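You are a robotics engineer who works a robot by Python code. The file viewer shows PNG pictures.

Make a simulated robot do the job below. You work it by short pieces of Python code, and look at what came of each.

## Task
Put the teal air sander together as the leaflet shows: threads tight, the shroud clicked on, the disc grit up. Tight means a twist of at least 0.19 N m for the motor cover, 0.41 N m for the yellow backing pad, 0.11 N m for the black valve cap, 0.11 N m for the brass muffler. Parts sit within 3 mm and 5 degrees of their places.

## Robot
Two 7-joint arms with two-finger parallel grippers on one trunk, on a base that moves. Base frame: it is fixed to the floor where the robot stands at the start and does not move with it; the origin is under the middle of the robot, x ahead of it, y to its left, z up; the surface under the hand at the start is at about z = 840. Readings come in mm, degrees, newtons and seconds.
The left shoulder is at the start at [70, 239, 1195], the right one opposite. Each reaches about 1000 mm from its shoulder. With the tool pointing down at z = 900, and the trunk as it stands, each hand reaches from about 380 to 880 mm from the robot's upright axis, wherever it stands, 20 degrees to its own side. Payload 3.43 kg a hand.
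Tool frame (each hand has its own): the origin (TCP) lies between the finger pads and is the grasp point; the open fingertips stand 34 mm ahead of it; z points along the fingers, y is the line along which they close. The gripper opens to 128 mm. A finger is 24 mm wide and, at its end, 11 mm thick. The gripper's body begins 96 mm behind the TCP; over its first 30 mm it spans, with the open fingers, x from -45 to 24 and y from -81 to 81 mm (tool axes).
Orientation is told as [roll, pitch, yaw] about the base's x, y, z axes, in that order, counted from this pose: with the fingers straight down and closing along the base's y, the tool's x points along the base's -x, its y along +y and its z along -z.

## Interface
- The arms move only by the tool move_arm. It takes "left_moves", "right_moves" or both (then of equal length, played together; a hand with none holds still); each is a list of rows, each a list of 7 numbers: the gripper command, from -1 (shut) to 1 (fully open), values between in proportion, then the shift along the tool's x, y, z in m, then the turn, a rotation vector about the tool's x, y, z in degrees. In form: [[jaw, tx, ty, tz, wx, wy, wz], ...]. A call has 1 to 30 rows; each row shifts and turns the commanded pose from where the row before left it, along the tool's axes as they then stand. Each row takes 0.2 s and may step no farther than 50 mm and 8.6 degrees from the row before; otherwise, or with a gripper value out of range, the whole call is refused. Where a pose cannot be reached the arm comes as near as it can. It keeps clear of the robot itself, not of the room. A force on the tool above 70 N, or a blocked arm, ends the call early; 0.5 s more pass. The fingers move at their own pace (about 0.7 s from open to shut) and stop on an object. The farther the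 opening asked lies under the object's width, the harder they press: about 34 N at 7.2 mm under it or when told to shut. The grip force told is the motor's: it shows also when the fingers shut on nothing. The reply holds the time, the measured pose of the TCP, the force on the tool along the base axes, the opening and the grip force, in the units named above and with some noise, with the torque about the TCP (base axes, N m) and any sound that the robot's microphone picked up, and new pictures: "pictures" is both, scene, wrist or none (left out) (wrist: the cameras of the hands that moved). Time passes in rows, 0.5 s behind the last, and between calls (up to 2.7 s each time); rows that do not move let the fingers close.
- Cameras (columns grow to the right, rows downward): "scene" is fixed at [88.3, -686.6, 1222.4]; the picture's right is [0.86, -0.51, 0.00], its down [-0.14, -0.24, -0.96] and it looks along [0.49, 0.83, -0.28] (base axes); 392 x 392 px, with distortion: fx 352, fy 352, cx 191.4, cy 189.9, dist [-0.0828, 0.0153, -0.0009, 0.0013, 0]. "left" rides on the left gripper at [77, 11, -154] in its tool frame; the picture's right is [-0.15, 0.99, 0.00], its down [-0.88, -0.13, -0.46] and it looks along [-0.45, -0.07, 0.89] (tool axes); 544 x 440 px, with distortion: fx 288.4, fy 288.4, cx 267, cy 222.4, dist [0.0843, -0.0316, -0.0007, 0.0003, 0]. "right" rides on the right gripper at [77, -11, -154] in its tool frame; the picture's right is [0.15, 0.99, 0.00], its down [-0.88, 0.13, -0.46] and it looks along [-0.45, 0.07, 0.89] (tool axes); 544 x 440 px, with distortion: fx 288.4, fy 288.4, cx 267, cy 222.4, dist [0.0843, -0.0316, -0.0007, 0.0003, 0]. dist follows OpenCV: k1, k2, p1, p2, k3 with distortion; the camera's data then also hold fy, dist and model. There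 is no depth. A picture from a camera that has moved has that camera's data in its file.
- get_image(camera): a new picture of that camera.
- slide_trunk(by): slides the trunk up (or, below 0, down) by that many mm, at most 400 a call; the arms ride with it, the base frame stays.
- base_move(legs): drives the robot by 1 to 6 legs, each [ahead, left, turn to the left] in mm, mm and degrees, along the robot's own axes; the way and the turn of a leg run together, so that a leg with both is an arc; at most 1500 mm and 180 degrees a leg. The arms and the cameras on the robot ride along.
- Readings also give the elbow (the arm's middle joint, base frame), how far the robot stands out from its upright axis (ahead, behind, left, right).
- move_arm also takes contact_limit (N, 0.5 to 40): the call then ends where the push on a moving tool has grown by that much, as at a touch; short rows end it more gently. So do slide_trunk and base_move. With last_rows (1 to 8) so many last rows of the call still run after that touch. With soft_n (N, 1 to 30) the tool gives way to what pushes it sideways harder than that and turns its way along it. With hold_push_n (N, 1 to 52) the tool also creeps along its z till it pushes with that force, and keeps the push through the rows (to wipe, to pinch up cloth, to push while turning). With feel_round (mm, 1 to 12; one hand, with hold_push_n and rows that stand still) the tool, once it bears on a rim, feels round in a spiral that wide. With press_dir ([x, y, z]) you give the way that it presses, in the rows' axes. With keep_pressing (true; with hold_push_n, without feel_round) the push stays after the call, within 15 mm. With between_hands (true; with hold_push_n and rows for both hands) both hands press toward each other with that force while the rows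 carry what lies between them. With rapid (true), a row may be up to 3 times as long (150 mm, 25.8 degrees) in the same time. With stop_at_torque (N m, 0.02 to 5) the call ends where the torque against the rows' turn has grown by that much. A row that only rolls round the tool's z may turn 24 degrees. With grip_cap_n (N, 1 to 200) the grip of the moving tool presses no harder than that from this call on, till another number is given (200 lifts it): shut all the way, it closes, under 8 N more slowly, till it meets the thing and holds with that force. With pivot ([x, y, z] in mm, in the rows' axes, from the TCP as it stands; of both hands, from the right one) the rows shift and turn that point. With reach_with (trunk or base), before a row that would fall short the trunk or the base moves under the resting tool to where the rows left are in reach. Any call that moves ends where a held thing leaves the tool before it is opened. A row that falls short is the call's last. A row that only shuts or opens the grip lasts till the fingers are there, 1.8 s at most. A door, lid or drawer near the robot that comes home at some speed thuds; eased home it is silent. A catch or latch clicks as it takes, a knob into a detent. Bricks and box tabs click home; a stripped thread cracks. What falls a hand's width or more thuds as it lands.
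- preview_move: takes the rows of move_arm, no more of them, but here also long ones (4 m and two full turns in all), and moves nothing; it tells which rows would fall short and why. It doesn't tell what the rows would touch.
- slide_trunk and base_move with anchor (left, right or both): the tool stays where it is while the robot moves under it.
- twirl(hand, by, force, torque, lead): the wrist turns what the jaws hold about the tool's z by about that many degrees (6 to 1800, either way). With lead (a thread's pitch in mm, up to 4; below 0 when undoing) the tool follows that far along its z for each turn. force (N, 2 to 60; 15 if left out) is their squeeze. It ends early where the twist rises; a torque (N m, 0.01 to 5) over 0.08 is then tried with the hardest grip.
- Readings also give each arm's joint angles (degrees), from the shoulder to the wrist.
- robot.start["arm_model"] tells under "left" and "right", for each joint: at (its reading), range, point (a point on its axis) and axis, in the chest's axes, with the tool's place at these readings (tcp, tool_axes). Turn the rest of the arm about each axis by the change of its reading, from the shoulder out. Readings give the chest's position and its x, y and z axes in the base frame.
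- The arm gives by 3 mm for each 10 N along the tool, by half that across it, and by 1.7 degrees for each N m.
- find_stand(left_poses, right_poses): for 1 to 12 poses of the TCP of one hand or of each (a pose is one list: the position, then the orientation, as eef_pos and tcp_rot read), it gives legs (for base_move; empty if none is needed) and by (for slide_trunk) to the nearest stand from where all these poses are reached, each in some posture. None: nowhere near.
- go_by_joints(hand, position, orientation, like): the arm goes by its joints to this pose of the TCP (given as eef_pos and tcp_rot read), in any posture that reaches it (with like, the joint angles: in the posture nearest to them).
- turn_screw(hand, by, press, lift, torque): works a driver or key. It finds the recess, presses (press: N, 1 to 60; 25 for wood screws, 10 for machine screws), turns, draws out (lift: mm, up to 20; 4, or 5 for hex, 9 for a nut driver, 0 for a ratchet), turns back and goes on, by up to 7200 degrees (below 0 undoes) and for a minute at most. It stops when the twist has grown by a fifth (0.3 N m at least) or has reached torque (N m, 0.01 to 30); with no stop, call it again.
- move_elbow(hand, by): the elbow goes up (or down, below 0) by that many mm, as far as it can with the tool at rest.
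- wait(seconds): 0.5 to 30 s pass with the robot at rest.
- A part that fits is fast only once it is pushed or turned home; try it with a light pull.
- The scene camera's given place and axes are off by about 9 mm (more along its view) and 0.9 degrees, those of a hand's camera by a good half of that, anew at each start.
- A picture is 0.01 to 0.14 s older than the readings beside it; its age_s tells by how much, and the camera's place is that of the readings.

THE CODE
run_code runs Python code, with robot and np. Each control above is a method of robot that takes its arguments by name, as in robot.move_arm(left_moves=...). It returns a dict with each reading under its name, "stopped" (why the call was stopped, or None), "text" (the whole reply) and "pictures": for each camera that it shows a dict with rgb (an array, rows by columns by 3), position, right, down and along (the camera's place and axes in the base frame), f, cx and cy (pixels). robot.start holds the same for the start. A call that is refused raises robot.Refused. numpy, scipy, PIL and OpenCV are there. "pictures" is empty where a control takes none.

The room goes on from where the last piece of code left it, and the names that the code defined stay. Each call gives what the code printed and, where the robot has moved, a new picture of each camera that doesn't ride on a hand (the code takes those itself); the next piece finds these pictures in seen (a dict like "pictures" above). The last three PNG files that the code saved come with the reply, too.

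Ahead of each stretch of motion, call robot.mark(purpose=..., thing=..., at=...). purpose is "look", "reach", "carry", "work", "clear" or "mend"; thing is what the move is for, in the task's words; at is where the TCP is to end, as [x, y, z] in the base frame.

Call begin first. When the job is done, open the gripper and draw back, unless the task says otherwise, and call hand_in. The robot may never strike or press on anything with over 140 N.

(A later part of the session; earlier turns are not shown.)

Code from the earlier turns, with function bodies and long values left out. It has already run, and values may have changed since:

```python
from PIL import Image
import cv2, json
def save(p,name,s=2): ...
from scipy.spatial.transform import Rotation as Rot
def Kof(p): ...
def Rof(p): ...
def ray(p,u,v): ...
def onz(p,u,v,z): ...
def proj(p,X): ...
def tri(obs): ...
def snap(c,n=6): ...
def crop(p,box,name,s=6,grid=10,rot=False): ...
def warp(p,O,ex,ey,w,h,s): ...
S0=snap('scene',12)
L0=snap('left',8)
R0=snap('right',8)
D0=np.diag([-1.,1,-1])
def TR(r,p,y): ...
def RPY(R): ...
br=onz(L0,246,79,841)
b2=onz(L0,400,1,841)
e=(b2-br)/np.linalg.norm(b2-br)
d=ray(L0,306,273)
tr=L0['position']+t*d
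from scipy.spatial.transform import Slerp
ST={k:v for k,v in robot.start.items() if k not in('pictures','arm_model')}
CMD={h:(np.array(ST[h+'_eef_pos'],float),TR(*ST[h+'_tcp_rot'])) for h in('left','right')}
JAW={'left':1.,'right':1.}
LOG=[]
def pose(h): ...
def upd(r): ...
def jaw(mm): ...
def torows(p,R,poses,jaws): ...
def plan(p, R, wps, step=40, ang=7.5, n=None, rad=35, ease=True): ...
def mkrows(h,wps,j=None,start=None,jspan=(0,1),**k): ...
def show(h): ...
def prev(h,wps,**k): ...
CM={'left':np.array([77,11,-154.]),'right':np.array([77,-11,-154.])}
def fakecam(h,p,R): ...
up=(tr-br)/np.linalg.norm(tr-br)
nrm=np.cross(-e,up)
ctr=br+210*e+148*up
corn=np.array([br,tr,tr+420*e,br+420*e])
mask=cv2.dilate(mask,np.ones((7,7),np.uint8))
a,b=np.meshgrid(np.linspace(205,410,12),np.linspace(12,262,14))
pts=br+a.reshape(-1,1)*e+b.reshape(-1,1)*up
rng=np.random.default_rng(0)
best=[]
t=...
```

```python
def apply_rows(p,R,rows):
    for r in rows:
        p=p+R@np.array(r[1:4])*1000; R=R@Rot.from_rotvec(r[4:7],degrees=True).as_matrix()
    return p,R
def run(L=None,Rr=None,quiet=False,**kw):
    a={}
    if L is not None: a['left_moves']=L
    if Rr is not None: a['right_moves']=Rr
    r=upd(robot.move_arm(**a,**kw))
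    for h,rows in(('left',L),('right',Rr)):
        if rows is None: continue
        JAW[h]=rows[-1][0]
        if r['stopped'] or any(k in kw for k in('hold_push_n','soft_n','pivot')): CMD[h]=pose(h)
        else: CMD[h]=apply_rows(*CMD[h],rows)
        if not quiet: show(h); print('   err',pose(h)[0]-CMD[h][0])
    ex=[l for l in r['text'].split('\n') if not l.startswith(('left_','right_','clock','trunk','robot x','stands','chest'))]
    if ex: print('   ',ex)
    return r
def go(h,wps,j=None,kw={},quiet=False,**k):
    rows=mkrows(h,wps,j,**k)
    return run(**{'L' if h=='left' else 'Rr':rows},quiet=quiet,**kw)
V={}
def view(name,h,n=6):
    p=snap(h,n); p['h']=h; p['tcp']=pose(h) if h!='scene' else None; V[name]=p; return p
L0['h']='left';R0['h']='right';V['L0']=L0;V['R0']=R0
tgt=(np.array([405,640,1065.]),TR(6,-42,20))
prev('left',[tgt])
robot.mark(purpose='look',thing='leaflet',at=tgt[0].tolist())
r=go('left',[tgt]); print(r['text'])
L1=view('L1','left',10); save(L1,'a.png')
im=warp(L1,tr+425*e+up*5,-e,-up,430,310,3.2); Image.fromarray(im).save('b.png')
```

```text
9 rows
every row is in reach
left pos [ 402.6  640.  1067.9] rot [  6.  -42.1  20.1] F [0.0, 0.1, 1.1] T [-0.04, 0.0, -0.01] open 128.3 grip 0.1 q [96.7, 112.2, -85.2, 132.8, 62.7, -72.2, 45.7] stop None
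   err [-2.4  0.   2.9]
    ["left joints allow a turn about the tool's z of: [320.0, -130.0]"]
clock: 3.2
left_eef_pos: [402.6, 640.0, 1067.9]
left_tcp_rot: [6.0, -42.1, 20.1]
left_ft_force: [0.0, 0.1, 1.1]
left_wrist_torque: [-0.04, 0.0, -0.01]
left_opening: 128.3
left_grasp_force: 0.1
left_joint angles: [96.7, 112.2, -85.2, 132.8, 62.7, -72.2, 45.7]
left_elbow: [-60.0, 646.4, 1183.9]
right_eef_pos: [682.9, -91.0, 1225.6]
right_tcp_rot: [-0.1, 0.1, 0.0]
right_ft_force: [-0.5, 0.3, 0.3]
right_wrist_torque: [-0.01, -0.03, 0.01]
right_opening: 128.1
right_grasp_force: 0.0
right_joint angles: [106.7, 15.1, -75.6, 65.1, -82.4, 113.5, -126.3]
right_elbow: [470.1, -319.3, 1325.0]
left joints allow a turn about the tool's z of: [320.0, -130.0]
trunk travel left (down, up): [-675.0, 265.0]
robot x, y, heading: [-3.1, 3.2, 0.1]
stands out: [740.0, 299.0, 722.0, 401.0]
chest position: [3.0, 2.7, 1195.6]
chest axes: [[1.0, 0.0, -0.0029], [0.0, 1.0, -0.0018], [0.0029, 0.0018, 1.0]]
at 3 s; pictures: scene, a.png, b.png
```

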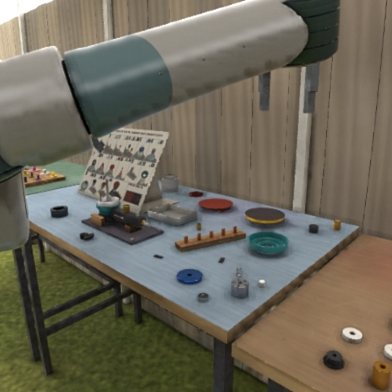

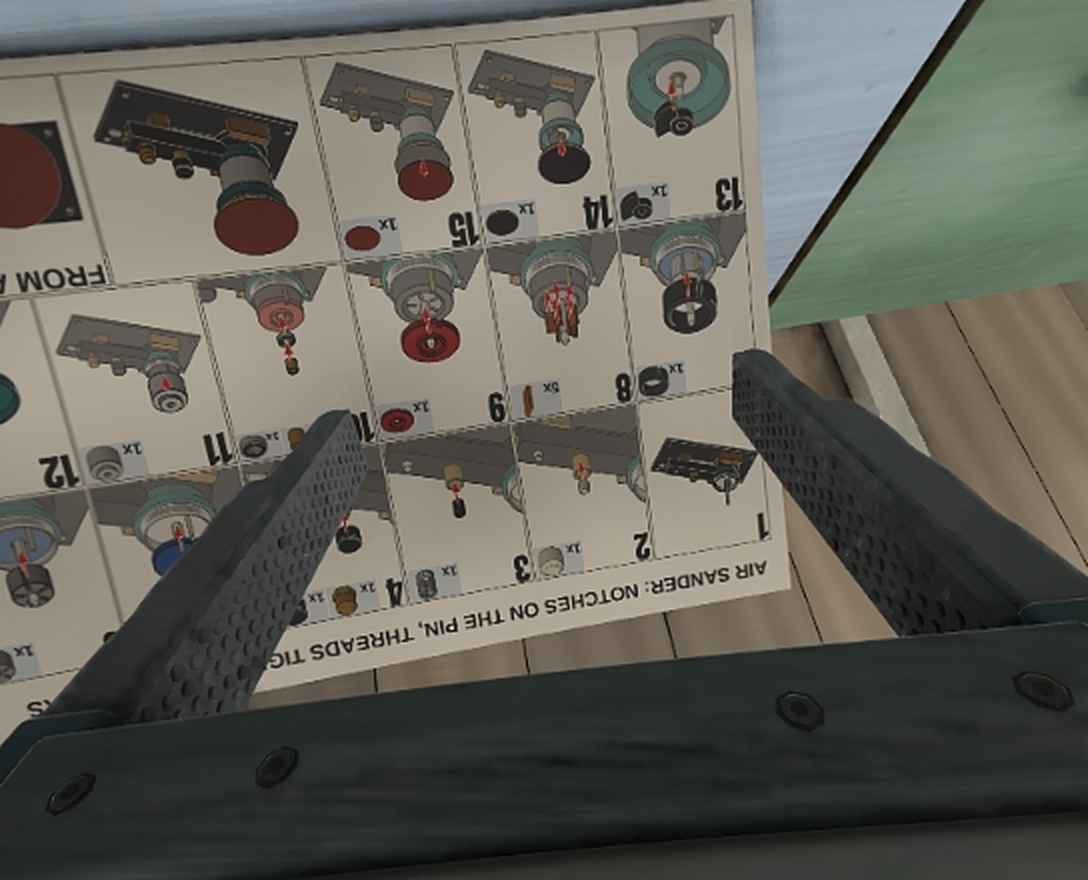

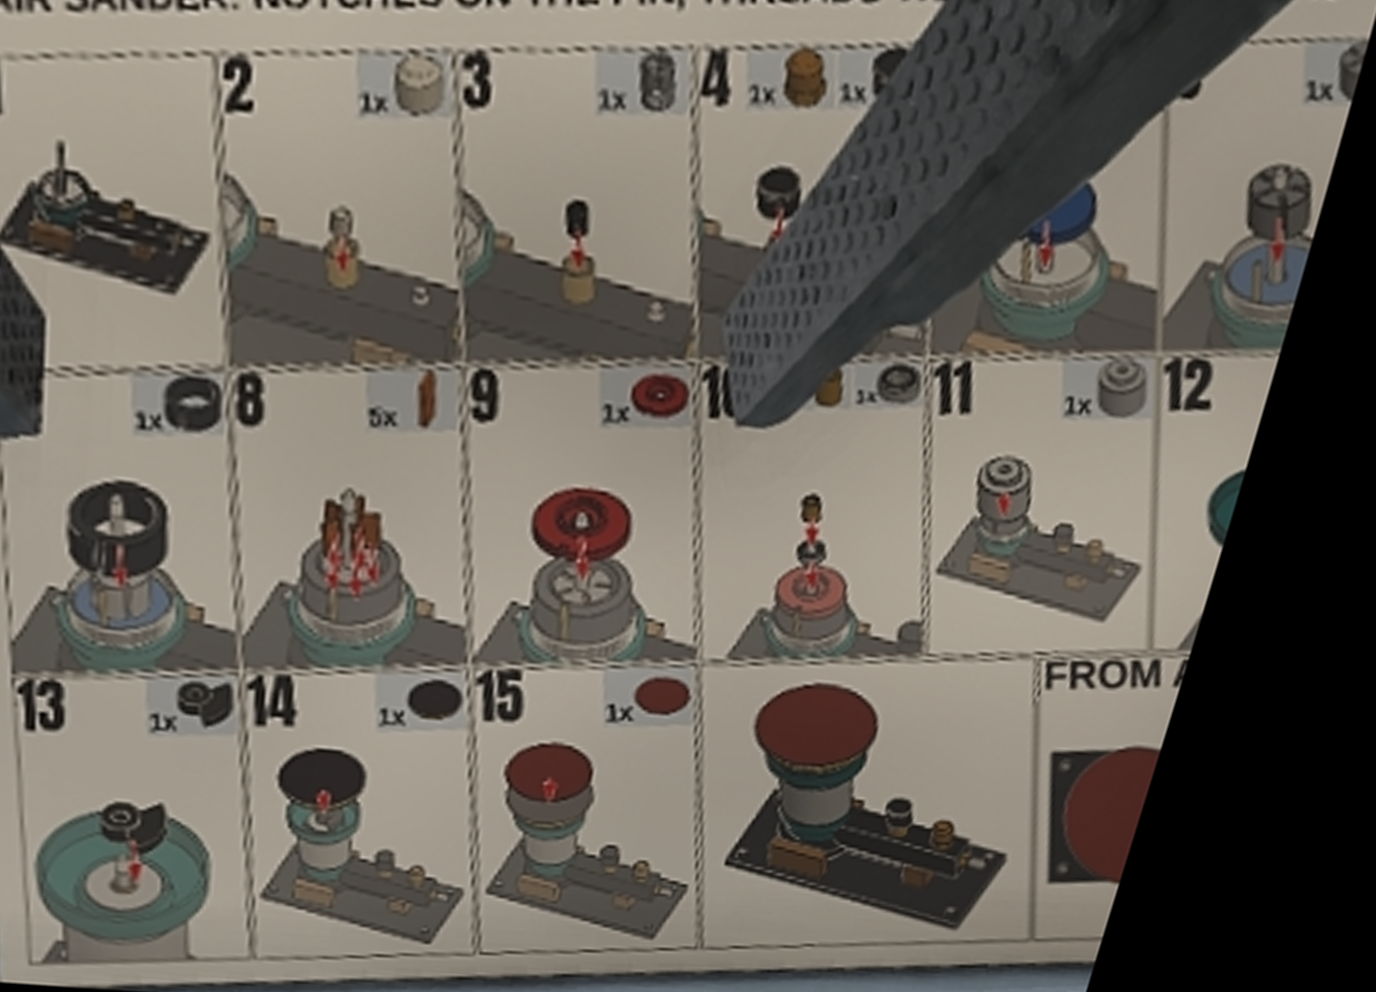

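```python
L1=view('L1','left',24)
crop(L1,(180,105,380,230),'a.png',7,0,True)
crop(L1,(225,0,385,125),'b.png',8,0,True)
crop(L1,(170,195,330,315),'c.png',8,0,True)
```

```text
at 3 s; pictures: a.png, b.png, c.png
```

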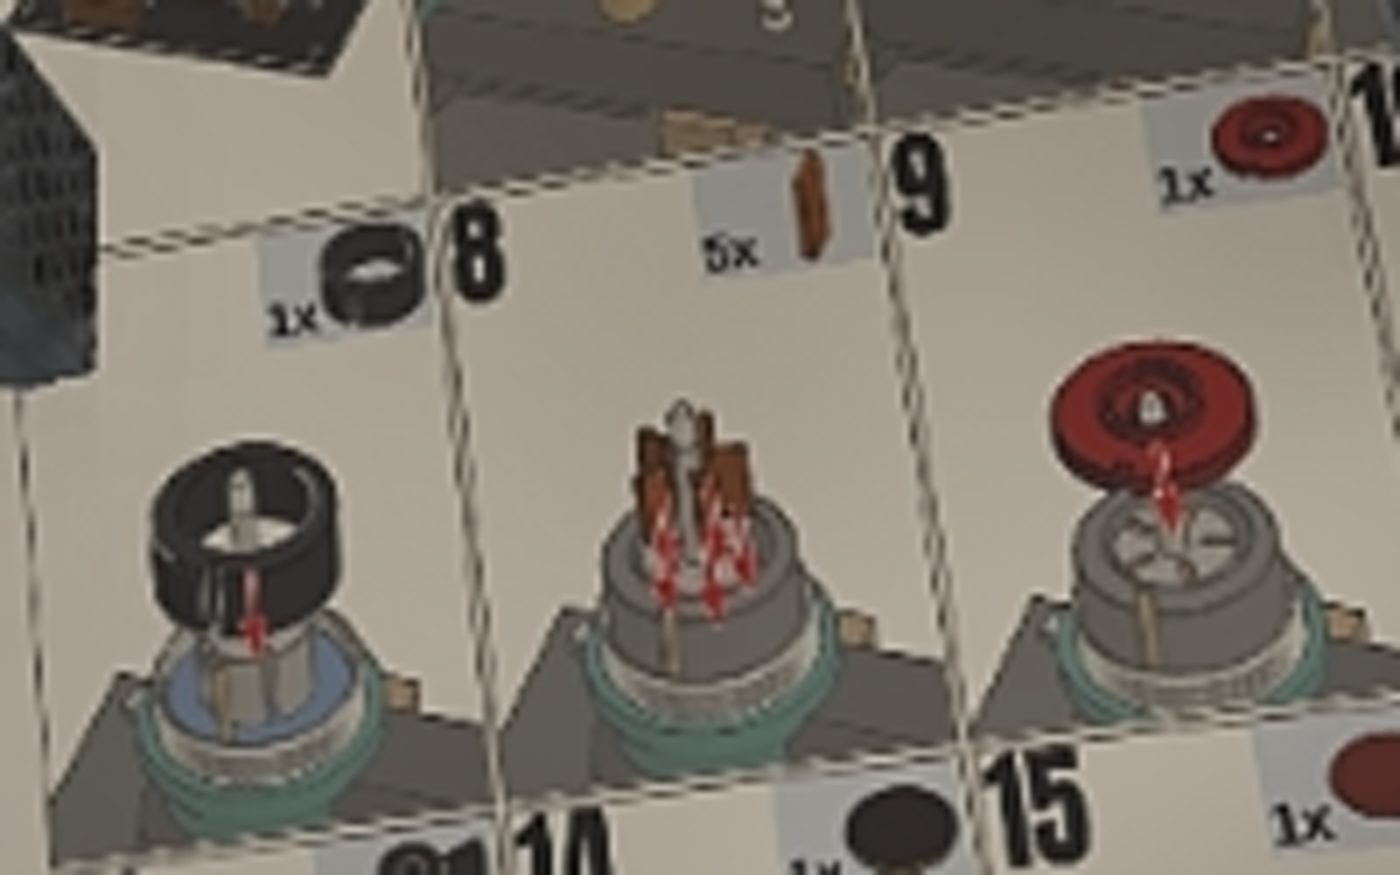

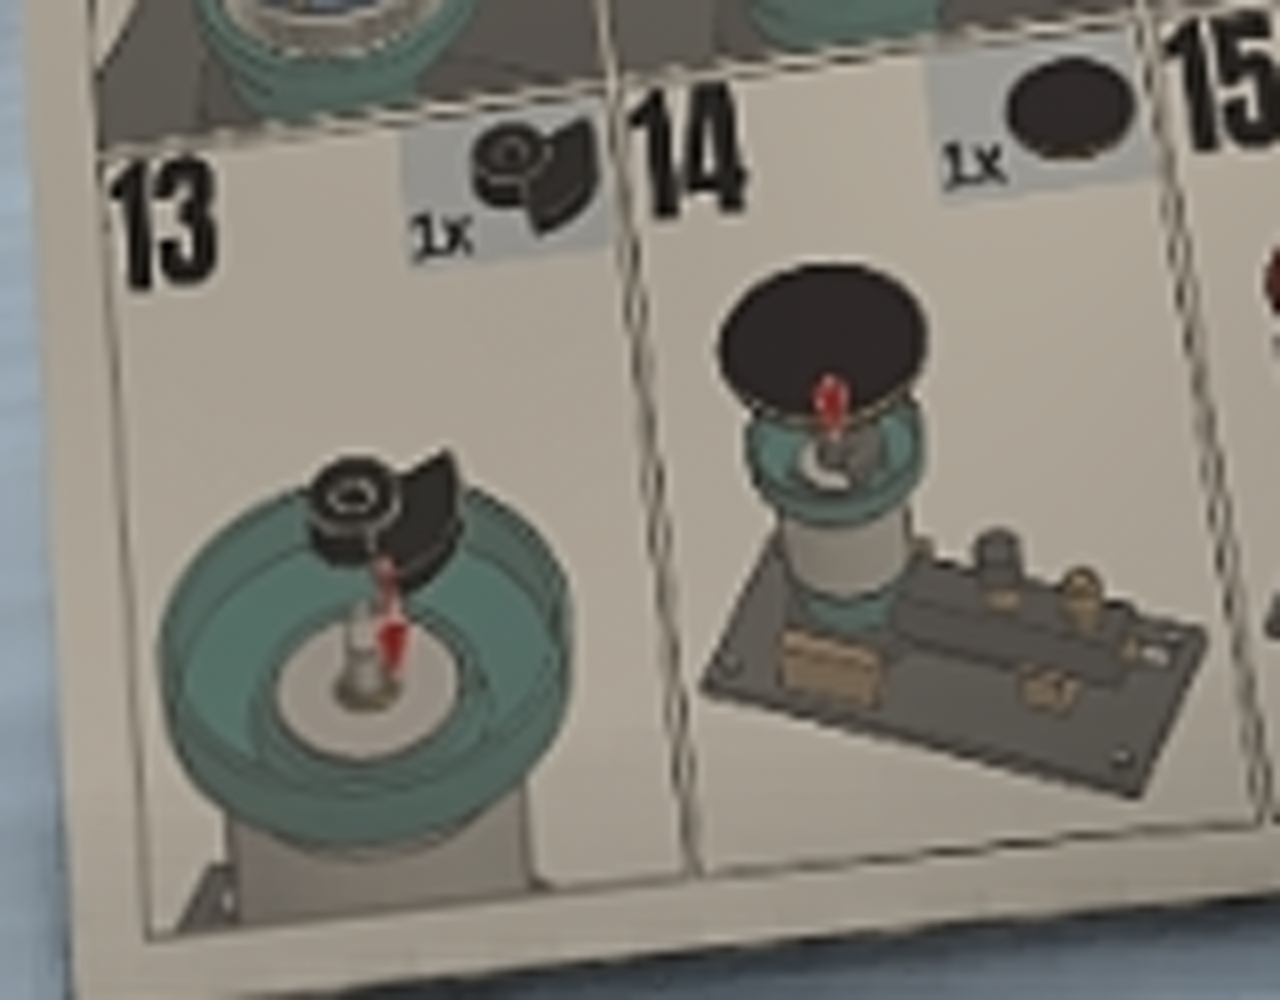

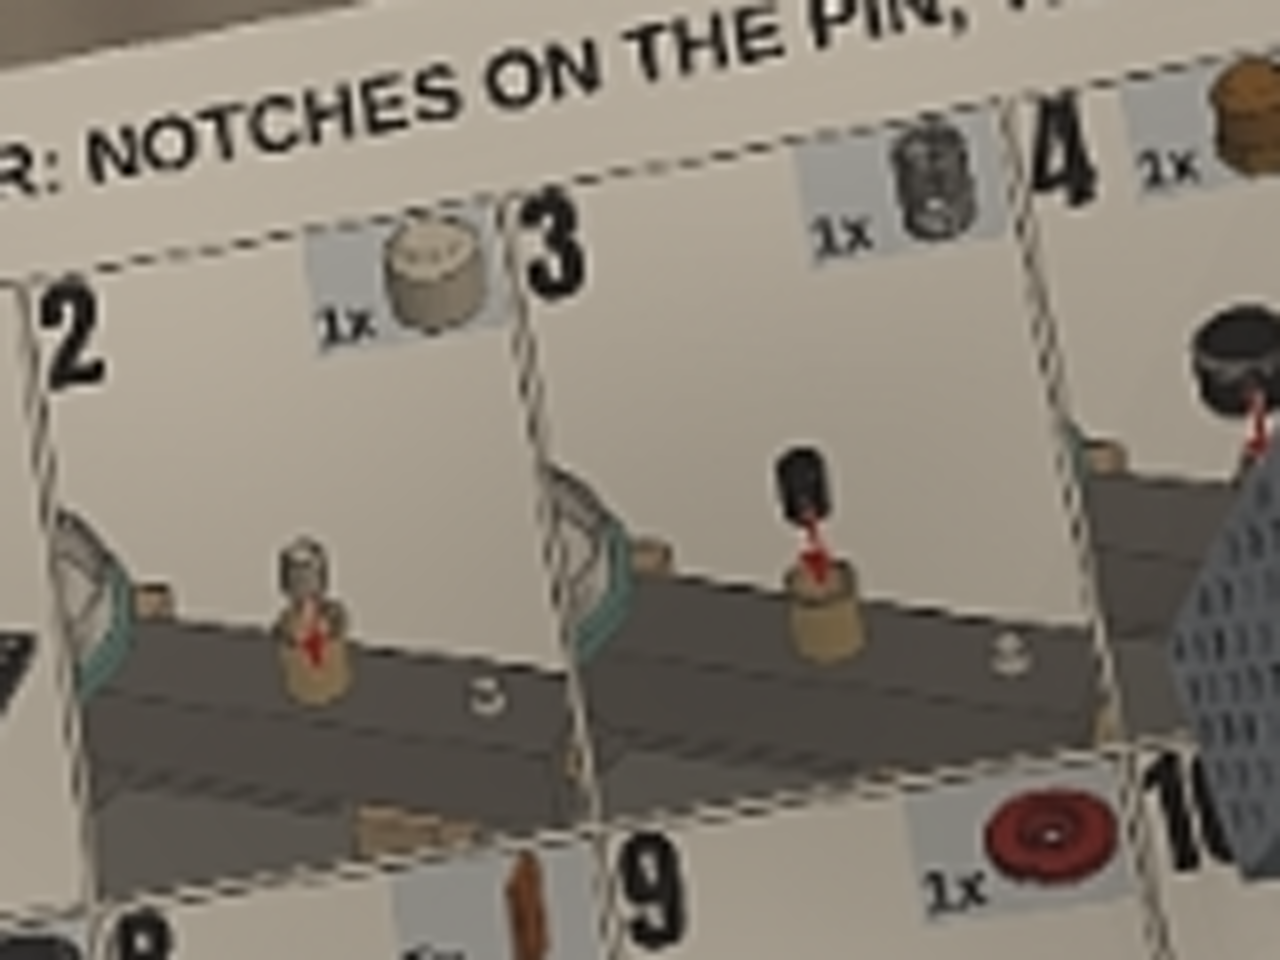

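```python
from scipy.optimize import least_squares
pairs=[((198.5,222.8),onz(R0,430,91.5,859)),((215.5,203.5),(onz(L0,231.5,247.5,858)+onz(R0,473.5,194.5,858))/2),((358.5,226),onz(R0,250,278,840)),
((221.5,259.5),onz(R0,311.5,27,842)),((261.5,280.5),onz(R0,216.5,12,852)),((313,225),onz(R0,281,226,857)),((126,205),onz(L0,115,13,905)),((163,230.5),onz(L0,114,103,848)),((168,131.5),tr),((131,238.5),onz(L0,61,12.5,853))]
def corr(p,x):
    q=dict(p); M=Rot.from_rotvec(x[3:6],degrees=True).as_matrix(); q['position']=p['position']+x[:3]
    for k in('right','down','along'): q[k]=M@p[k]
    return q
f=lambda x: np.r_[(proj(corr(S0,x),[b for a,b in pairs])-np.array([a for a,b in pairs])).ravel(),x[:3]/8,x[3:]/0.9]
s=least_squares(f,np.zeros(6)); print(s.x,f(s.x).round(1)); SX=s.x; S0c=corr(S0,SX)
for n,(u,v,z) in dict(shaft=(106.5,201,915),shafttop=(106,178,990),blue=(189.3,274.3,848),bearing=(202.7,295,848),rotor=(239.3,282.5,866),white=(261.5,280.5,852),spring=(238.7,277,840),shroud=(268,239.5,865),pad=(264.5,213.5,865),redp=(196,193,848),cover=(169.5,188.5,840),cyl=(59.3,209,865),cw=(86,236,846),v1=(158,256.3,842),c1=(227,331,840),e2=(30,225,840)).items():
    X=onz(S0c,u,v,z); print(n,X,'uv',np.round([X[0]*.966+X[1]*.259,-X[0]*.259+X[1]*.966]))
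crop(S0,(0,160,130,290),'a.png',8)
crop(S0,(0,200,260,392),'b.png',4,20)
```

```text
[ 2.67 26.35 -2.08  0.75 -0.15 -0.49] [-2.4 -0.6 -2.3 -2.2  0.2 -1.  -1.7 -0.2  0.4  0.4  0.1  0.  -0.3  3.8  0.7 -1.6  4.7  2.6  0.6 -1.4  0.3  3.3 -0.3  0.8 -0.2 -0.5]
shaft [385.83 326.19 915.  ] uv [457. 215.]
shafttop [382.85 305.1  990.  ] uv [449. 196.]
blue [433.82 -76.46 848.  ] uv [ 399. -186.]
bearing [ 414.39 -159.89  848.  ] uv [ 359. -262.]
rotor [ 483.69 -183.98  866.  ] uv [ 420. -303.]
white [ 542.76 -183.07  852.  ] uv [ 477. -317.]
spring [ 525.86 -130.05  840.  ] uv [ 474. -262.]
shroud [678.72 -54.01 865.  ] uv [ 642. -228.]
pad [808.6 102.  865. ] uv [ 808. -111.]
redp [783.24 462.54 848.  ] uv [876. 244.]
cover [740.46 603.83 840.  ] uv [872. 392.]
cyl [273.1  481.92 865.  ] uv [389. 395.]
cw [299.8  256.59 846.  ] uv [356. 170.]
v1 [419.65  48.53 842.  ] uv [418. -62.]
c1 [ 396.09 -263.59  840.  ] uv [ 314. -357.]
e2 [175.27 446.57 840.  ] uv [285. 386.]
at 3 s; pictures: a.png, b.png
```

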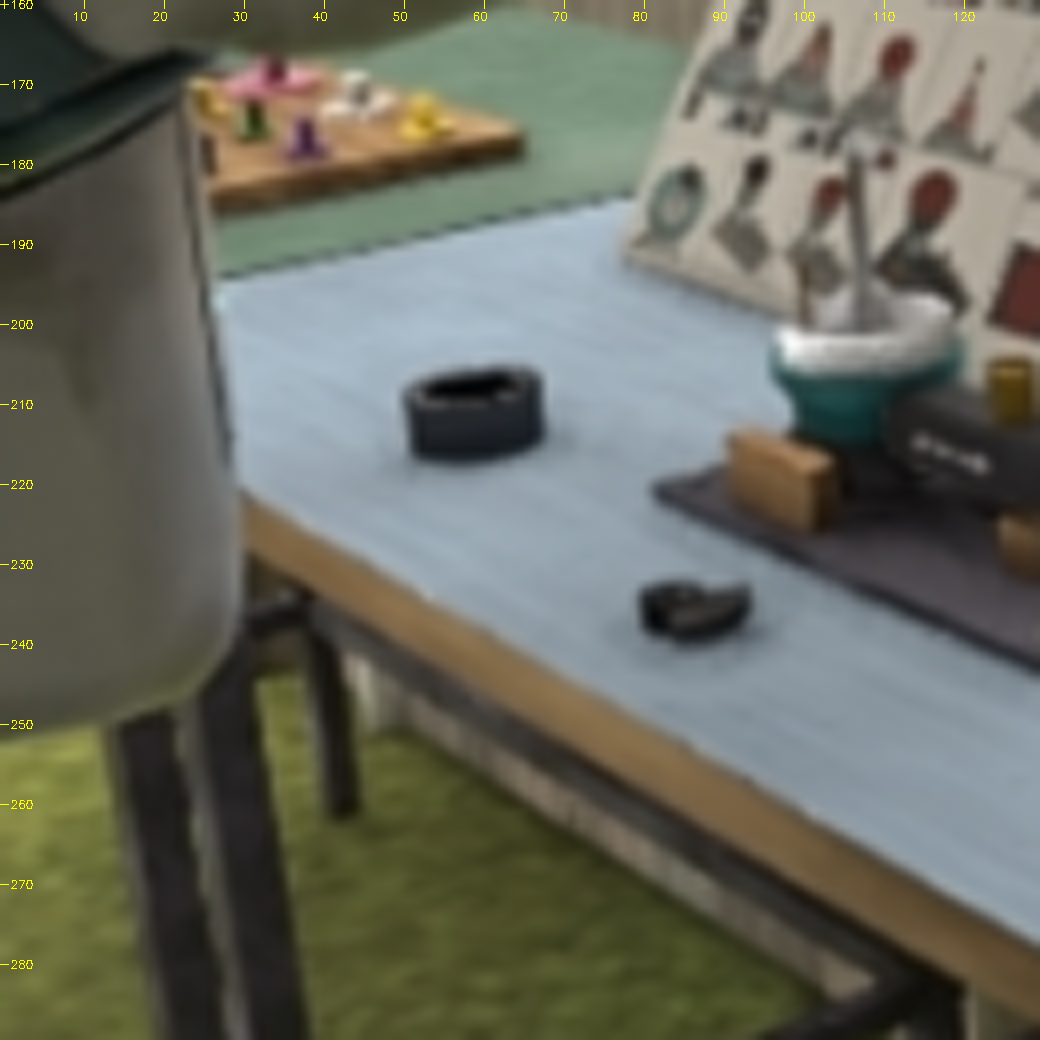

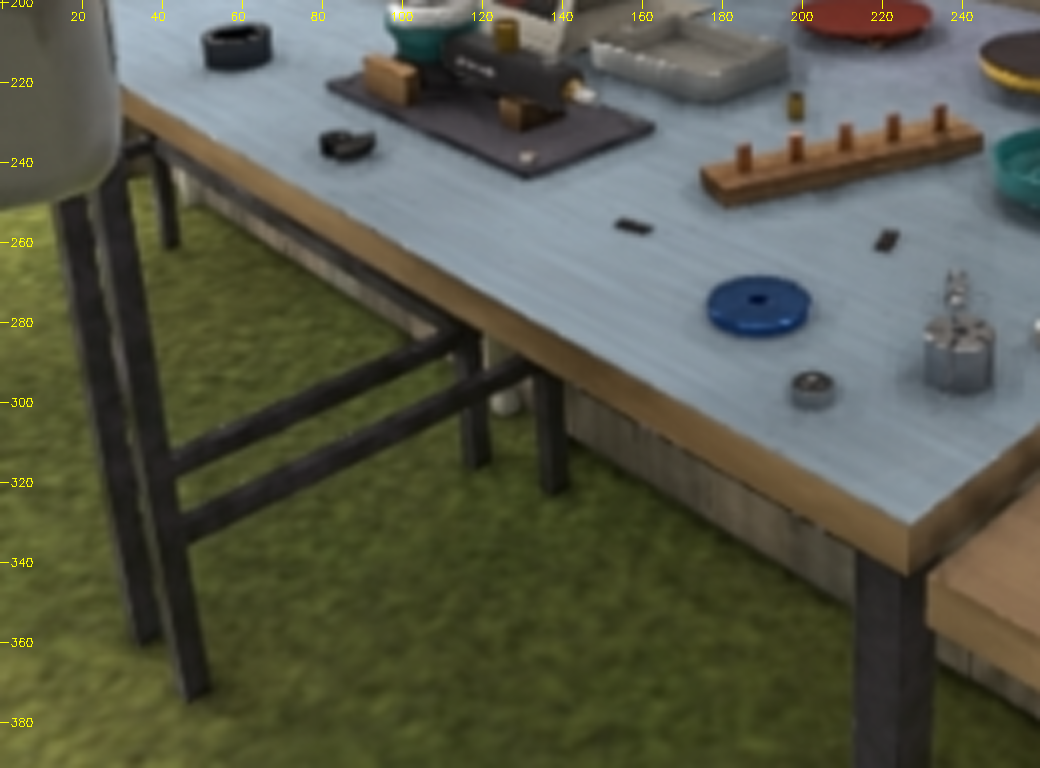

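```python
AM=robot.start['arm_model']
def fk(h,q,all=False):
    m=AM[h]; R=np.eye(3); t=np.zeros(3); pts=[]
    for i in range(7):
        a=np.array(m['axis'][i]); p=np.array(m['point'][i]); pts.append(R@p+t)
        Ri=Rot.from_rotvec(a/np.linalg.norm(a)*np.radians(q[i]-m['at'][i])).as_matrix()
        t=R@(p-Ri@p)+t; R=R@Ri
    P=R@np.array(m['tcp'])+t; Q=R@np.array(m['tool_axes']).T
    return (P,Q,pts) if all else (P,Q)
P_,Q_=fk('left',ST['left_joint angles']); A=np.array(ST['chest axes']).T
print(A@P_+ST['chest position'],RPY(A@Q_),ST['left_eef_pos'])
def ik(h,p,R,q0,stand=(0,0,0,0),w=0.02):
    Rz=Rot.from_euler('z',stand[2],degrees=True).as_matrix(); c=np.array([stand[0],stand[1],1195.6+stand[3]])+Rz@np.array([7,0,0])
    pc=Rz.T@(np.array(p)-c); Rc=Rz.T@R; rg=np.array(AM[h]['range']); q0=np.clip(q0,rg[:,0]+1,rg[:,1]-1)
    def f(q):
        P,Q=fk(h,q); return np.r_[P-pc,Rot.from_matrix(Q@Rc.T).as_rotvec(degrees=True)*4,(q-q0)*w]
    s=least_squares(f,q0,bounds=(rg[:,0],rg[:,1])); 
    return s.x.round(0),round(np.linalg.norm(s.fun[:6]),1),(Rz@fk(h,s.x,True)[2][3]+c).round(0)
Rp=[[543,-190,876],[874,-31,880],[948,-54,882],[418,252,945],[434,-80,876],[414,-160,876],[390,340,1060],[390,340,940],[808,102,885]]
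Lp=[[273,482,878],[300,256,876],[740,604,890],[783,462,876],[757,309,880],[602,161,878],[520,60,900],[390,340,1060],[390,340,940]]
print(robot.find_stand(right_poses=[p+[0,0,30] for p in Rp])['text'])
print(robot.find_stand(left_poses=[p+[0,0,15] for p in Lp])['text'])
print(robot.find_stand(right_poses=[p+[0,0,30] for p in Rp],left_poses=[p+[0,0,15] for p in Lp]))
for stand in[(0,0,0,0),(130,70,15,0),(130,70,15,100),(110,130,15,50)]:
    print(stand)
    for p in Rp: print('  R',p,*ik('right',p,TR(0,0,30),np.array(ST['right_joint angles']),stand))
    for p in Lp: print('  L',p,*ik('left',p,TR(0,0,15),np.array(robot.start['left_joint angles']),stand))
```

```text
[ 397.51  638.46 1070.41] [  5.97 -42.39  19.99] [402.6, 640.0, 1067.9]
legs: [[150.0, 150.0, 0.0], [0.0, 0.0, 15.0]]
by: 200.0
legs: [[75.0, 75.0, 0.0], [0.0, 0.0, -60.0]]
by: -400.0
{'stopped': None, 'text': 'legs: None\nby: None', 'legs': None, 'by': None, 'pictures': {}}
(0, 0, 0, 0)
  R [543, -190, 876] [  77.   41.  -87.  113. -101.   89. -138.] 0.0 [ 407. -499. 1124.]
  R [874, -31, 880] [  85.   -3.  -99.   30.  -90.   73. -172.] 57.9 [ 496. -189. 1159.]
  R [948, -54, 882] [  86.   -2. -102.   27.  -90.   65. -172.] 104.3 [ 497. -194. 1160.]
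  R [418, 252, 945] [  84.  -17.  -87.   87.  -95.   94. -106.] 0.0 [ 469.  -82. 1161.]
  R [434, -80, 876] [  75.   29.  -88.  128. -104.   94. -112.] 0.0 [ 450. -417. 1095.]
  R [414, -160, 876] [  74.   41.  -88.  135. -104.   93. -116.] 0.0 [ 403. -498. 1104.]
  R [390, 340, 1060] [ 107.  -23.  -90.   80.  -74.   80. -108.] 33.9 [ 437.  -44. 1307.]
  R [390, 340, 940] [  86.  -23.  -90.   82.  -94.   85. -105.] 35.2 [ 452.  -44. 1170.]
  R [808, 102, 885] [  84.  -17.  -95.   19.  -90.   78. -172.] 36.1 [ 471.  -87. 1156.]
  L [273, 482, 878] [  82.  104. -102.  141.   76.  -77.   54.] 0.0 [  -1.  661. 1200.]
  L [300, 256, 876] [  35.   51.  -44.  144.   78. -115.   94.] 47.4 [256. 556. 974.]
  L [740, 604, 890] [ 82.  37. -82.  19.  85. -86.  -3.] 0.1 [ 431.  470. 1155.]
  L [783, 462, 876] [ 81.  32. -82.  34.  83. -86.  17.] 0.0 [ 447.  440. 1142.]
  L [757, 309, 880] [ 79.  32. -81.  61.  81. -88.  43.] 0.0 [ 445.  439. 1131.]
  L [602, 161, 878] [ 74.  34. -79. 101.  77. -94.  80.] 0.0 [ 431.  452. 1099.]
  L [520, 60, 900] [ 74.  25. -79. 112.  78. -99. 100.] 0.0 [ 459.  390. 1091.]
  L [390, 340, 1060] [  93.   71.  -74.  137.  105. -102.   83.] 0.0 [ 240.  633. 1216.]
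  L [390, 340, 940] [ 78.  73. -80. 140.  86. -92.  82.] 0.0 [ 228.  637. 1169.]
(130, 70, 15, 0)
  R [543, -190, 876] [  84.   79. -104.  144. -104.   80. -128.] 9.8 [ 479. -514. 1177.]
  R [874, -31, 880] [  80.   39.  -86.   81.  -97.   87. -154.] 0.0 [ 661. -292. 1138.]
  R [948, -54, 882] [  81.   34.  -85.   60.  -96.   86. -169.] 0.0 [ 674. -251. 1143.]
  R [418, 252, 945] [ 81.  -3. -86. 124. -95.  99. -69.] 0.0 [ 655.   16. 1133.]
  R [434, -80, 876] [  99.   44. -127.  144.  -97.   66.  -98.] 77.3 [ 649. -328. 1227.]
  R [414, -160, 876] [ 109.   68. -142.  144.  -95.   63. -125.] 97.2 [ 536. -473. 1232.]
  R [390, 340, 1060] [ 97. -14. -80. 107. -80.  96. -72.] 0.0 [ 616.   91. 1257.]
  R [390, 340, 940] [ 81. -14. -88. 109. -96.  97. -72.] 0.0 [ 616.   91. 1139.]
  R [808, 102, 885] [  80.   28.  -86.   87.  -99.   89. -137.] 0.0 [ 681. -211. 1131.]
  L [273, 482, 878] [ 33.  89. -56. 144.  82. -78.  55.] 58.9 [  61.  741. 1177.]
  L [300, 256, 876] [  54.   22.  -80.  144.   82. -115.  121.] 83.7 [430. 531. 964.]
  L [740, 604, 890] [ 79.  40. -81.  69.  81. -89.  28.] 0.0 [ 405.  649. 1136.]
  L [783, 462, 876] [ 78.  28. -82.  70.  80. -89.  42.] 0.0 [ 468.  583. 1123.]
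  L [757, 309, 880] [ 77.  19. -82.  82.  78. -92.  61.] 0.0 [ 501.  530. 1111.]
  L [602, 161, 878] [ 72.  13. -82. 110.  74. -99.  95.] 0.0 [ 513.  484. 1069.]
  L [520, 60, 900] [  71.   -0.  -84.  116.   76. -104.  114.] 0.0 [ 540.  390. 1065.]
  L [390, 340, 1060] [  90.   43.  -66.  144.  115. -104.  105.] 28.2 [ 389.  666. 1211.]
  L [390, 340, 940] [  59.   40.  -59.  144.   92. -115.   99.] 39.6 [ 367.  644. 1036.]
(130, 70, 15, 100)
  R [543, -190, 876] [  66.   75. -103.  139. -123.   72. -125.] 0.0 [ 490. -502. 1231.]
  R [874, -31, 880] [  73.   37.  -89.   75. -101.   78. -156.] 0.0 [ 656. -278. 1191.]
  R [948, -54, 882] [  74.   30.  -87.   53.  -98.   78. -172.] 0.0 [ 670. -231. 1193.]
  R [418, 252, 945] [  68.   -1.  -92.  121. -110.  100.  -74.] 0.0 [ 635.   -4. 1136.]
  R [434, -80, 876] [  68.   49. -114.  144. -125.   79.  -94.] 39.9 [ 608. -366. 1170.]
  R [414, -160, 876] [  74.   67. -127.  144. -128.   65. -109.] 57.2 [ 536. -467. 1225.]
  R [390, 340, 1060] [ 84. -14. -86. 109. -93.  97. -72.] 0.0 [ 618.   93. 1258.]
  R [390, 340, 940] [  69.  -13.  -94.  107. -109.   96.  -76.] 0.0 [ 600.   77. 1151.]
  R [808, 102, 885] [  73.   26.  -90.   82. -104.   81. -139.] 0.0 [ 672. -201. 1181.]
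  L [273, 482, 878] [ 38.  82. -82. 144.  53. -70.  67.] 23.9 [  85.  740. 1230.]
  L [300, 256, 876] [  35.   30.  -83.  144.   50. -115.  104.] 45.3 [310. 555. 982.]
  L [740, 604, 890] [ 72.  37. -82.  63.  79. -80.  26.] 0.0 [ 409.  634. 1189.]
  L [783, 462, 876] [ 71.  25. -84.  64.  76. -81.  39.] 0.0 [ 467.  565. 1173.]
  L [757, 309, 880] [ 70.  18. -85.  76.  72. -85.  58.] 0.0 [ 493.  516. 1158.]
  L [602, 161, 878] [ 62.  13. -86. 105.  63. -95.  90.] 0.0 [ 485.  478. 1102.]
  L [520, 60, 900] [  59.    1.  -87.  112.   62. -102.  107.] 0.0 [ 501.  393. 1080.]
  L [390, 340, 1060] [  64.   41.  -60.  144.   97. -113.  101.] 40.2 [ 377.  649. 1164.]
  L [390, 340, 940] [  43.   43.  -64.  144.   67. -111.   90.] 22.1 [ 301.  642. 1065.]
(110, 130, 15, 50)
  R [543, -190, 876] [  76.   86. -103.  138. -112.   73. -140.] 0.0 [ 408. -480. 1223.]
  R [874, -31, 880] [  76.   43.  -87.   75.  -98.   82. -162.] 0.0 [ 628. -256. 1169.]
  R [948, -54, 882] [  83.   37.  -98.   57.  -90.   75. -172.] 13.2 [ 648. -213. 1196.]
  R [418, 252, 945] [  73.    7.  -88.  131. -102.  101.  -72.] 0.0 [ 643.    7. 1124.]
  R [434, -80, 876] [  87.   64. -125.  144. -112.   69. -112.] 56.6 [ 544. -388. 1218.]
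  R [414, -160, 876] [  99.   87. -138.  144. -112.   66. -136.] 59.1 [ 396. -485. 1228.]
  R [390, 340, 1060] [ 90.  -7. -82. 119. -86.  96. -69.] 0.0 [ 628.  103. 1256.]
  R [390, 340, 940] [  74.   -6.  -90.  118. -103.   99.  -72.] 0.0 [ 616.   92. 1131.]
  R [808, 102, 885] [  76.   34.  -87.   86. -101.   84. -143.] 0.0 [ 648. -193. 1160.]
  L [273, 482, 878] [   6.   56.  -24.  144.   68. -111.   61.] 60.5 [ 83. 727. 998.]
  L [300, 256, 876] [  51.   14.  -91.  144.   65. -115.  126.] 39.4 [415. 536. 980.]
  L [740, 604, 890] [ 75.  34. -82.  68.  79. -85.  33.] 0.0 [ 412.  679. 1159.]
  L [783, 462, 876] [ 75.  20. -83.  64.  77. -85.  44.] 0.0 [ 474.  596. 1147.]
  L [757, 309, 880] [ 74.  11. -84.  73.  75. -88.  62.] 0.0 [ 503.  532. 1136.]
  L [602, 161, 878] [ 68.   5. -85. 100.  69. -96.  93.] 0.0 [ 503.  483. 1088.]
  L [520, 60, 900] [  66.   -7.  -87.  105.   69. -101.  109.] 0.0 [ 514.  394. 1081.]
  L [390, 340, 1060] [  84.   31.  -71.  144.  103. -103.  114.] 22.2 [ 438.  663. 1216.]
  L [390, 340, 940] [  57.   31.  -69.  144.   78. -114.  106.] 19.0 [ 385.  648. 1046.]
at 3 s; pictures: scene
```

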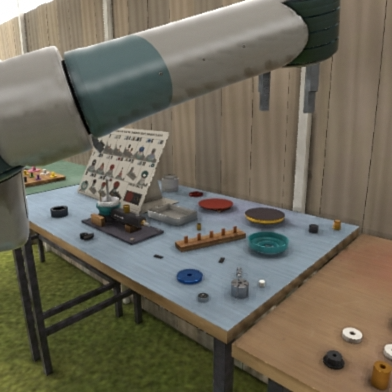

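```python
U=np.array([np.cos(np.radians(16)),np.sin(np.radians(16)),0]);W=np.array([-U[1],U[0],0]);Z=np.array([0,0,1.])
Rp=[([543,-190,876],15),([874,-31,880],0),([948,-54,882],0),([418,252,945],60),([434,-80,876],30),([414,-160,876],30),([390,340,1060],70),([390,340,940],70),([808,102,885],15),([300,256,876],70),([757,309,880],30),([783,462,876],45)]
Lp=[([273,482,878],15),([740,604,890],15),([783,462,876],15),([390,340,1060],-20),([390,340,940],-20)]
Tt=np.array([402,305,930.]); Ro=TR(0,66,106-8); cam=Tt+360*(np.cos(np.radians(30))*W+np.sin(np.radians(30))*Z); po=cam-Ro@CM['left']
print(po,proj(fakecam('left',po,Ro),[Tt,[390,340,1000],[418,252,905],[273,482,860],[300,256,850]]))
for stand in[(145,100,15,200),(135,70,15,220)]:
    print(stand)
    for p,y in Rp: print('  R',p,*ik('right',p,TR(0,0,y),np.array([70,35,-90,100,-105,85,-110.]),stand))
    for p,y in Lp: print('  L',p,*ik('left',p,TR(0,0,y),np.array([70,45,-90,100,75,-85,40.]),stand))
    print('obs',*ik('left',po,Ro,np.array([70,80,-90,100,75,-85,100.]),stand))
    print('obs',*ik('left',po,Ro,np.array([70,80,-90,100,0,85,0.]),stand))
```

```text
[342.18 497.92 977.02] [[234.34 116.41]
 [223.86  64.78]
 [232.6  111.76]
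 [362.08 286.12]
 [321.7  142.41]]
(145, 100, 15, 200)
  R [543, -190, 876] [  50.   73. -103.  129. -135.   62. -111.] 0.0 [ 491. -472. 1292.]
  R [874, -31, 880] [  64.   37.  -89.   70. -105.   70. -129.] 0.0 [ 651. -254. 1239.]
  R [948, -54, 882] [  65.   30.  -85.   47. -101.   70. -147.] 0.0 [ 667. -199. 1238.]
  R [418, 252, 945] [  62.    3. -104.  120. -122.   92. -105.] 0.0 [ 636.   -6. 1187.]
  R [434, -80, 876] [  43.   56. -106.  141. -151.   81. -100.] 0.0 [ 533. -393. 1193.]
  R [414, -160, 876] [  40.   69. -110.  143. -158.   71. -105.] 0.0 [ 482. -462. 1249.]
  R [390, 340, 1060] [  73.  -11.  -95.  114. -105.   95. -110.] 0.0 [ 629.  101. 1277.]
  R [390, 340, 940] [  63.  -10. -105.  106. -118.   89. -116.] 0.0 [ 605.   80. 1198.]
  R [808, 102, 885] [  65.   28.  -92.   79. -110.   73. -126.] 0.0 [ 666. -185. 1229.]
  R [300, 256, 876] [  50.   -6. -114.  116. -133.   93. -105.] 0.0 [ 563.   44. 1117.]
  R [757, 309, 880] [  65.    2.  -94.   59. -109.   74. -134.] 0.0 [ 649.    5. 1218.]
  R [783, 462, 876] [  65.  -23.  -90.   18. -108.   65. -166.] 38.0 [ 560.  166. 1236.]
  L [273, 482, 878] [  37.   72. -100.  140.   29.  -69.   82.] 0.0 [ 141.  756. 1262.]
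  L [740, 604, 890] [ 65.  34. -86.  60.  77. -71.  28.] 0.0 [ 425.  643. 1242.]
  L [783, 462, 876] [ 65.  21. -88.  58.  73. -72.  39.] 0.0 [ 481.  565. 1224.]
  L [390, 340, 1060] [  47.   36.  -66.  144.   73. -115.   63.] 37.9 [ 360.  642. 1161.]
  L [390, 340, 940] [ 52.  43. -98. 142.  47. -92.  65.] 0.0 [ 338.  674. 1187.]
obs [ 39.  82. -92. 107. 155. -52.  49.] 0.0 [  97.  769. 1328.]
obs [  42.   82.  -95.  107.  -24.   52. -132.] 0.0 [  99.  769. 1329.]
(135, 70, 15, 220)
  R [543, -190, 876] [  49.   68. -102.  126. -136.   63. -108.] 0.0 [ 503. -478. 1285.]
  R [874, -31, 880] [  63.   32.  -89.   63. -105.   69. -131.] 0.0 [ 648. -246. 1245.]
  R [948, -54, 882] [  65.   22.  -85.   35. -100.   69. -151.] 0.0 [ 660. -176. 1246.]
  R [418, 252, 945] [  61.    0. -104.  113. -122.   89. -109.] 0.0 [ 618.  -19. 1203.]
  R [434, -80, 876] [  43.   50. -106.  137. -149.   81.  -99.] 0.0 [ 538. -392. 1193.]
  R [414, -160, 876] [  40.   63. -109.  139. -156.   73. -103.] 0.0 [ 492. -464. 1238.]
  R [390, 340, 1060] [  72.  -13.  -96.  107. -107.   93. -114.] 0.0 [ 609.   82. 1288.]
  R [390, 340, 940] [  62.  -12. -105.   98. -118.   86. -120.] 0.0 [ 583.   65. 1214.]
  R [808, 102, 885] [  64.   22.  -92.   71. -109.   72. -128.] 0.0 [ 656. -177. 1238.]
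  R [300, 256, 876] [  50.   -8. -114.  109. -132.   89. -109.] 0.0 [ 547.   26. 1139.]
  R [757, 309, 880] [  64.   -5.  -93.   45. -108.   72. -141.] 0.0 [ 616.   24. 1231.]
  R [783, 462, 876] [  63.  -23.  -90.   18. -110.   60. -165.] 64.2 [ 546.  135. 1247.]
  L [273, 482, 878] [  38.   73. -101.  134.   32.  -63.   78.] 0.0 [ 126.  729. 1292.]
  L [740, 604, 890] [ 64.  31. -85.  49.  79. -69.  19.] 0.0 [ 426.  596. 1252.]
  L [783, 462, 876] [ 64.  19. -87.  49.  75. -70.  32.] 0.0 [ 475.  523. 1237.]
  L [390, 340, 1060] [  50.   45.  -71.  144.   69. -106.   57.] 25.3 [ 317.  655. 1215.]
  L [390, 340, 940] [ 52.  47. -98. 138.  46. -86.  59.] 0.0 [ 304.  664. 1220.]
obs [ 36.  80. -88.  99. 156. -57.  47.] 0.0 [  96.  737. 1332.]
obs [  39.   80.  -92.   99.  -23.   57. -134.] 0.0 [  99.  738. 1335.]
at 3 s; pictures: none, as the robot has not moved
```

```python
def resync():
    for h in('left','right'): CMD[h]=pose(h)
robot.mark(purpose='reach',thing='white valve',at=[543,-190,880])
r=upd(robot.slide_trunk(by=200)); print(r['stopped']); resync()
view('L2','left'); view('R1','right')
r=upd(robot.base_move(legs=[[157,77,15]])); print(r['text']); resync()
view('L3','left'); view('R2','right')
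save(V['L2'],'a.png'); save(V['R1'],'b.png'); save(V['R2'],'c.png')
```

```text
None
clock: 8.8
left_eef_pos: [367.0, 816.5, 1268.6]
left_tcp_rot: [6.0, -42.1, 35.1]
left_ft_force: [-0.1, -0.6, 0.0]
left_wrist_torque: [0.0, 0.0, -0.02]
left_opening: 128.3
left_grasp_force: 0.0
left_joint angles: [96.4, 112.2, -84.4, 132.9, 63.2, -72.6, 45.7]
left_elbow: [-82.9, 708.1, 1382.3]
right_eef_pos: [827.2, 185.3, 1425.4]
right_tcp_rot: [0.0, 0.0, 15.1]
right_ft_force: [-0.2, -0.1, -0.3]
right_wrist_torque: [-0.01, 0.0, 0.02]
right_opening: 128.1
right_grasp_force: 0.0
right_joint angles: [107.4, 15.1, -76.3, 64.9, -81.7, 113.2, -126.5]
right_elbow: [678.3, -92.6, 1523.7]
trunk travel left (down, up): [-873.0, 67.0]
robot x, y, heading: [143.9, 94.1, 14.9]
stands out: [739.0, 299.0, 721.0, 402.0]
chest position: [146.5, 99.6, 1391.2]
chest axes: [[0.9657, 0.2595, -0.0022], [-0.2595, 0.9657, -0.001], [0.0019, 0.0016, 1.0]]
at 9 s; pictures: scene, a.png, b.png, c.png
```

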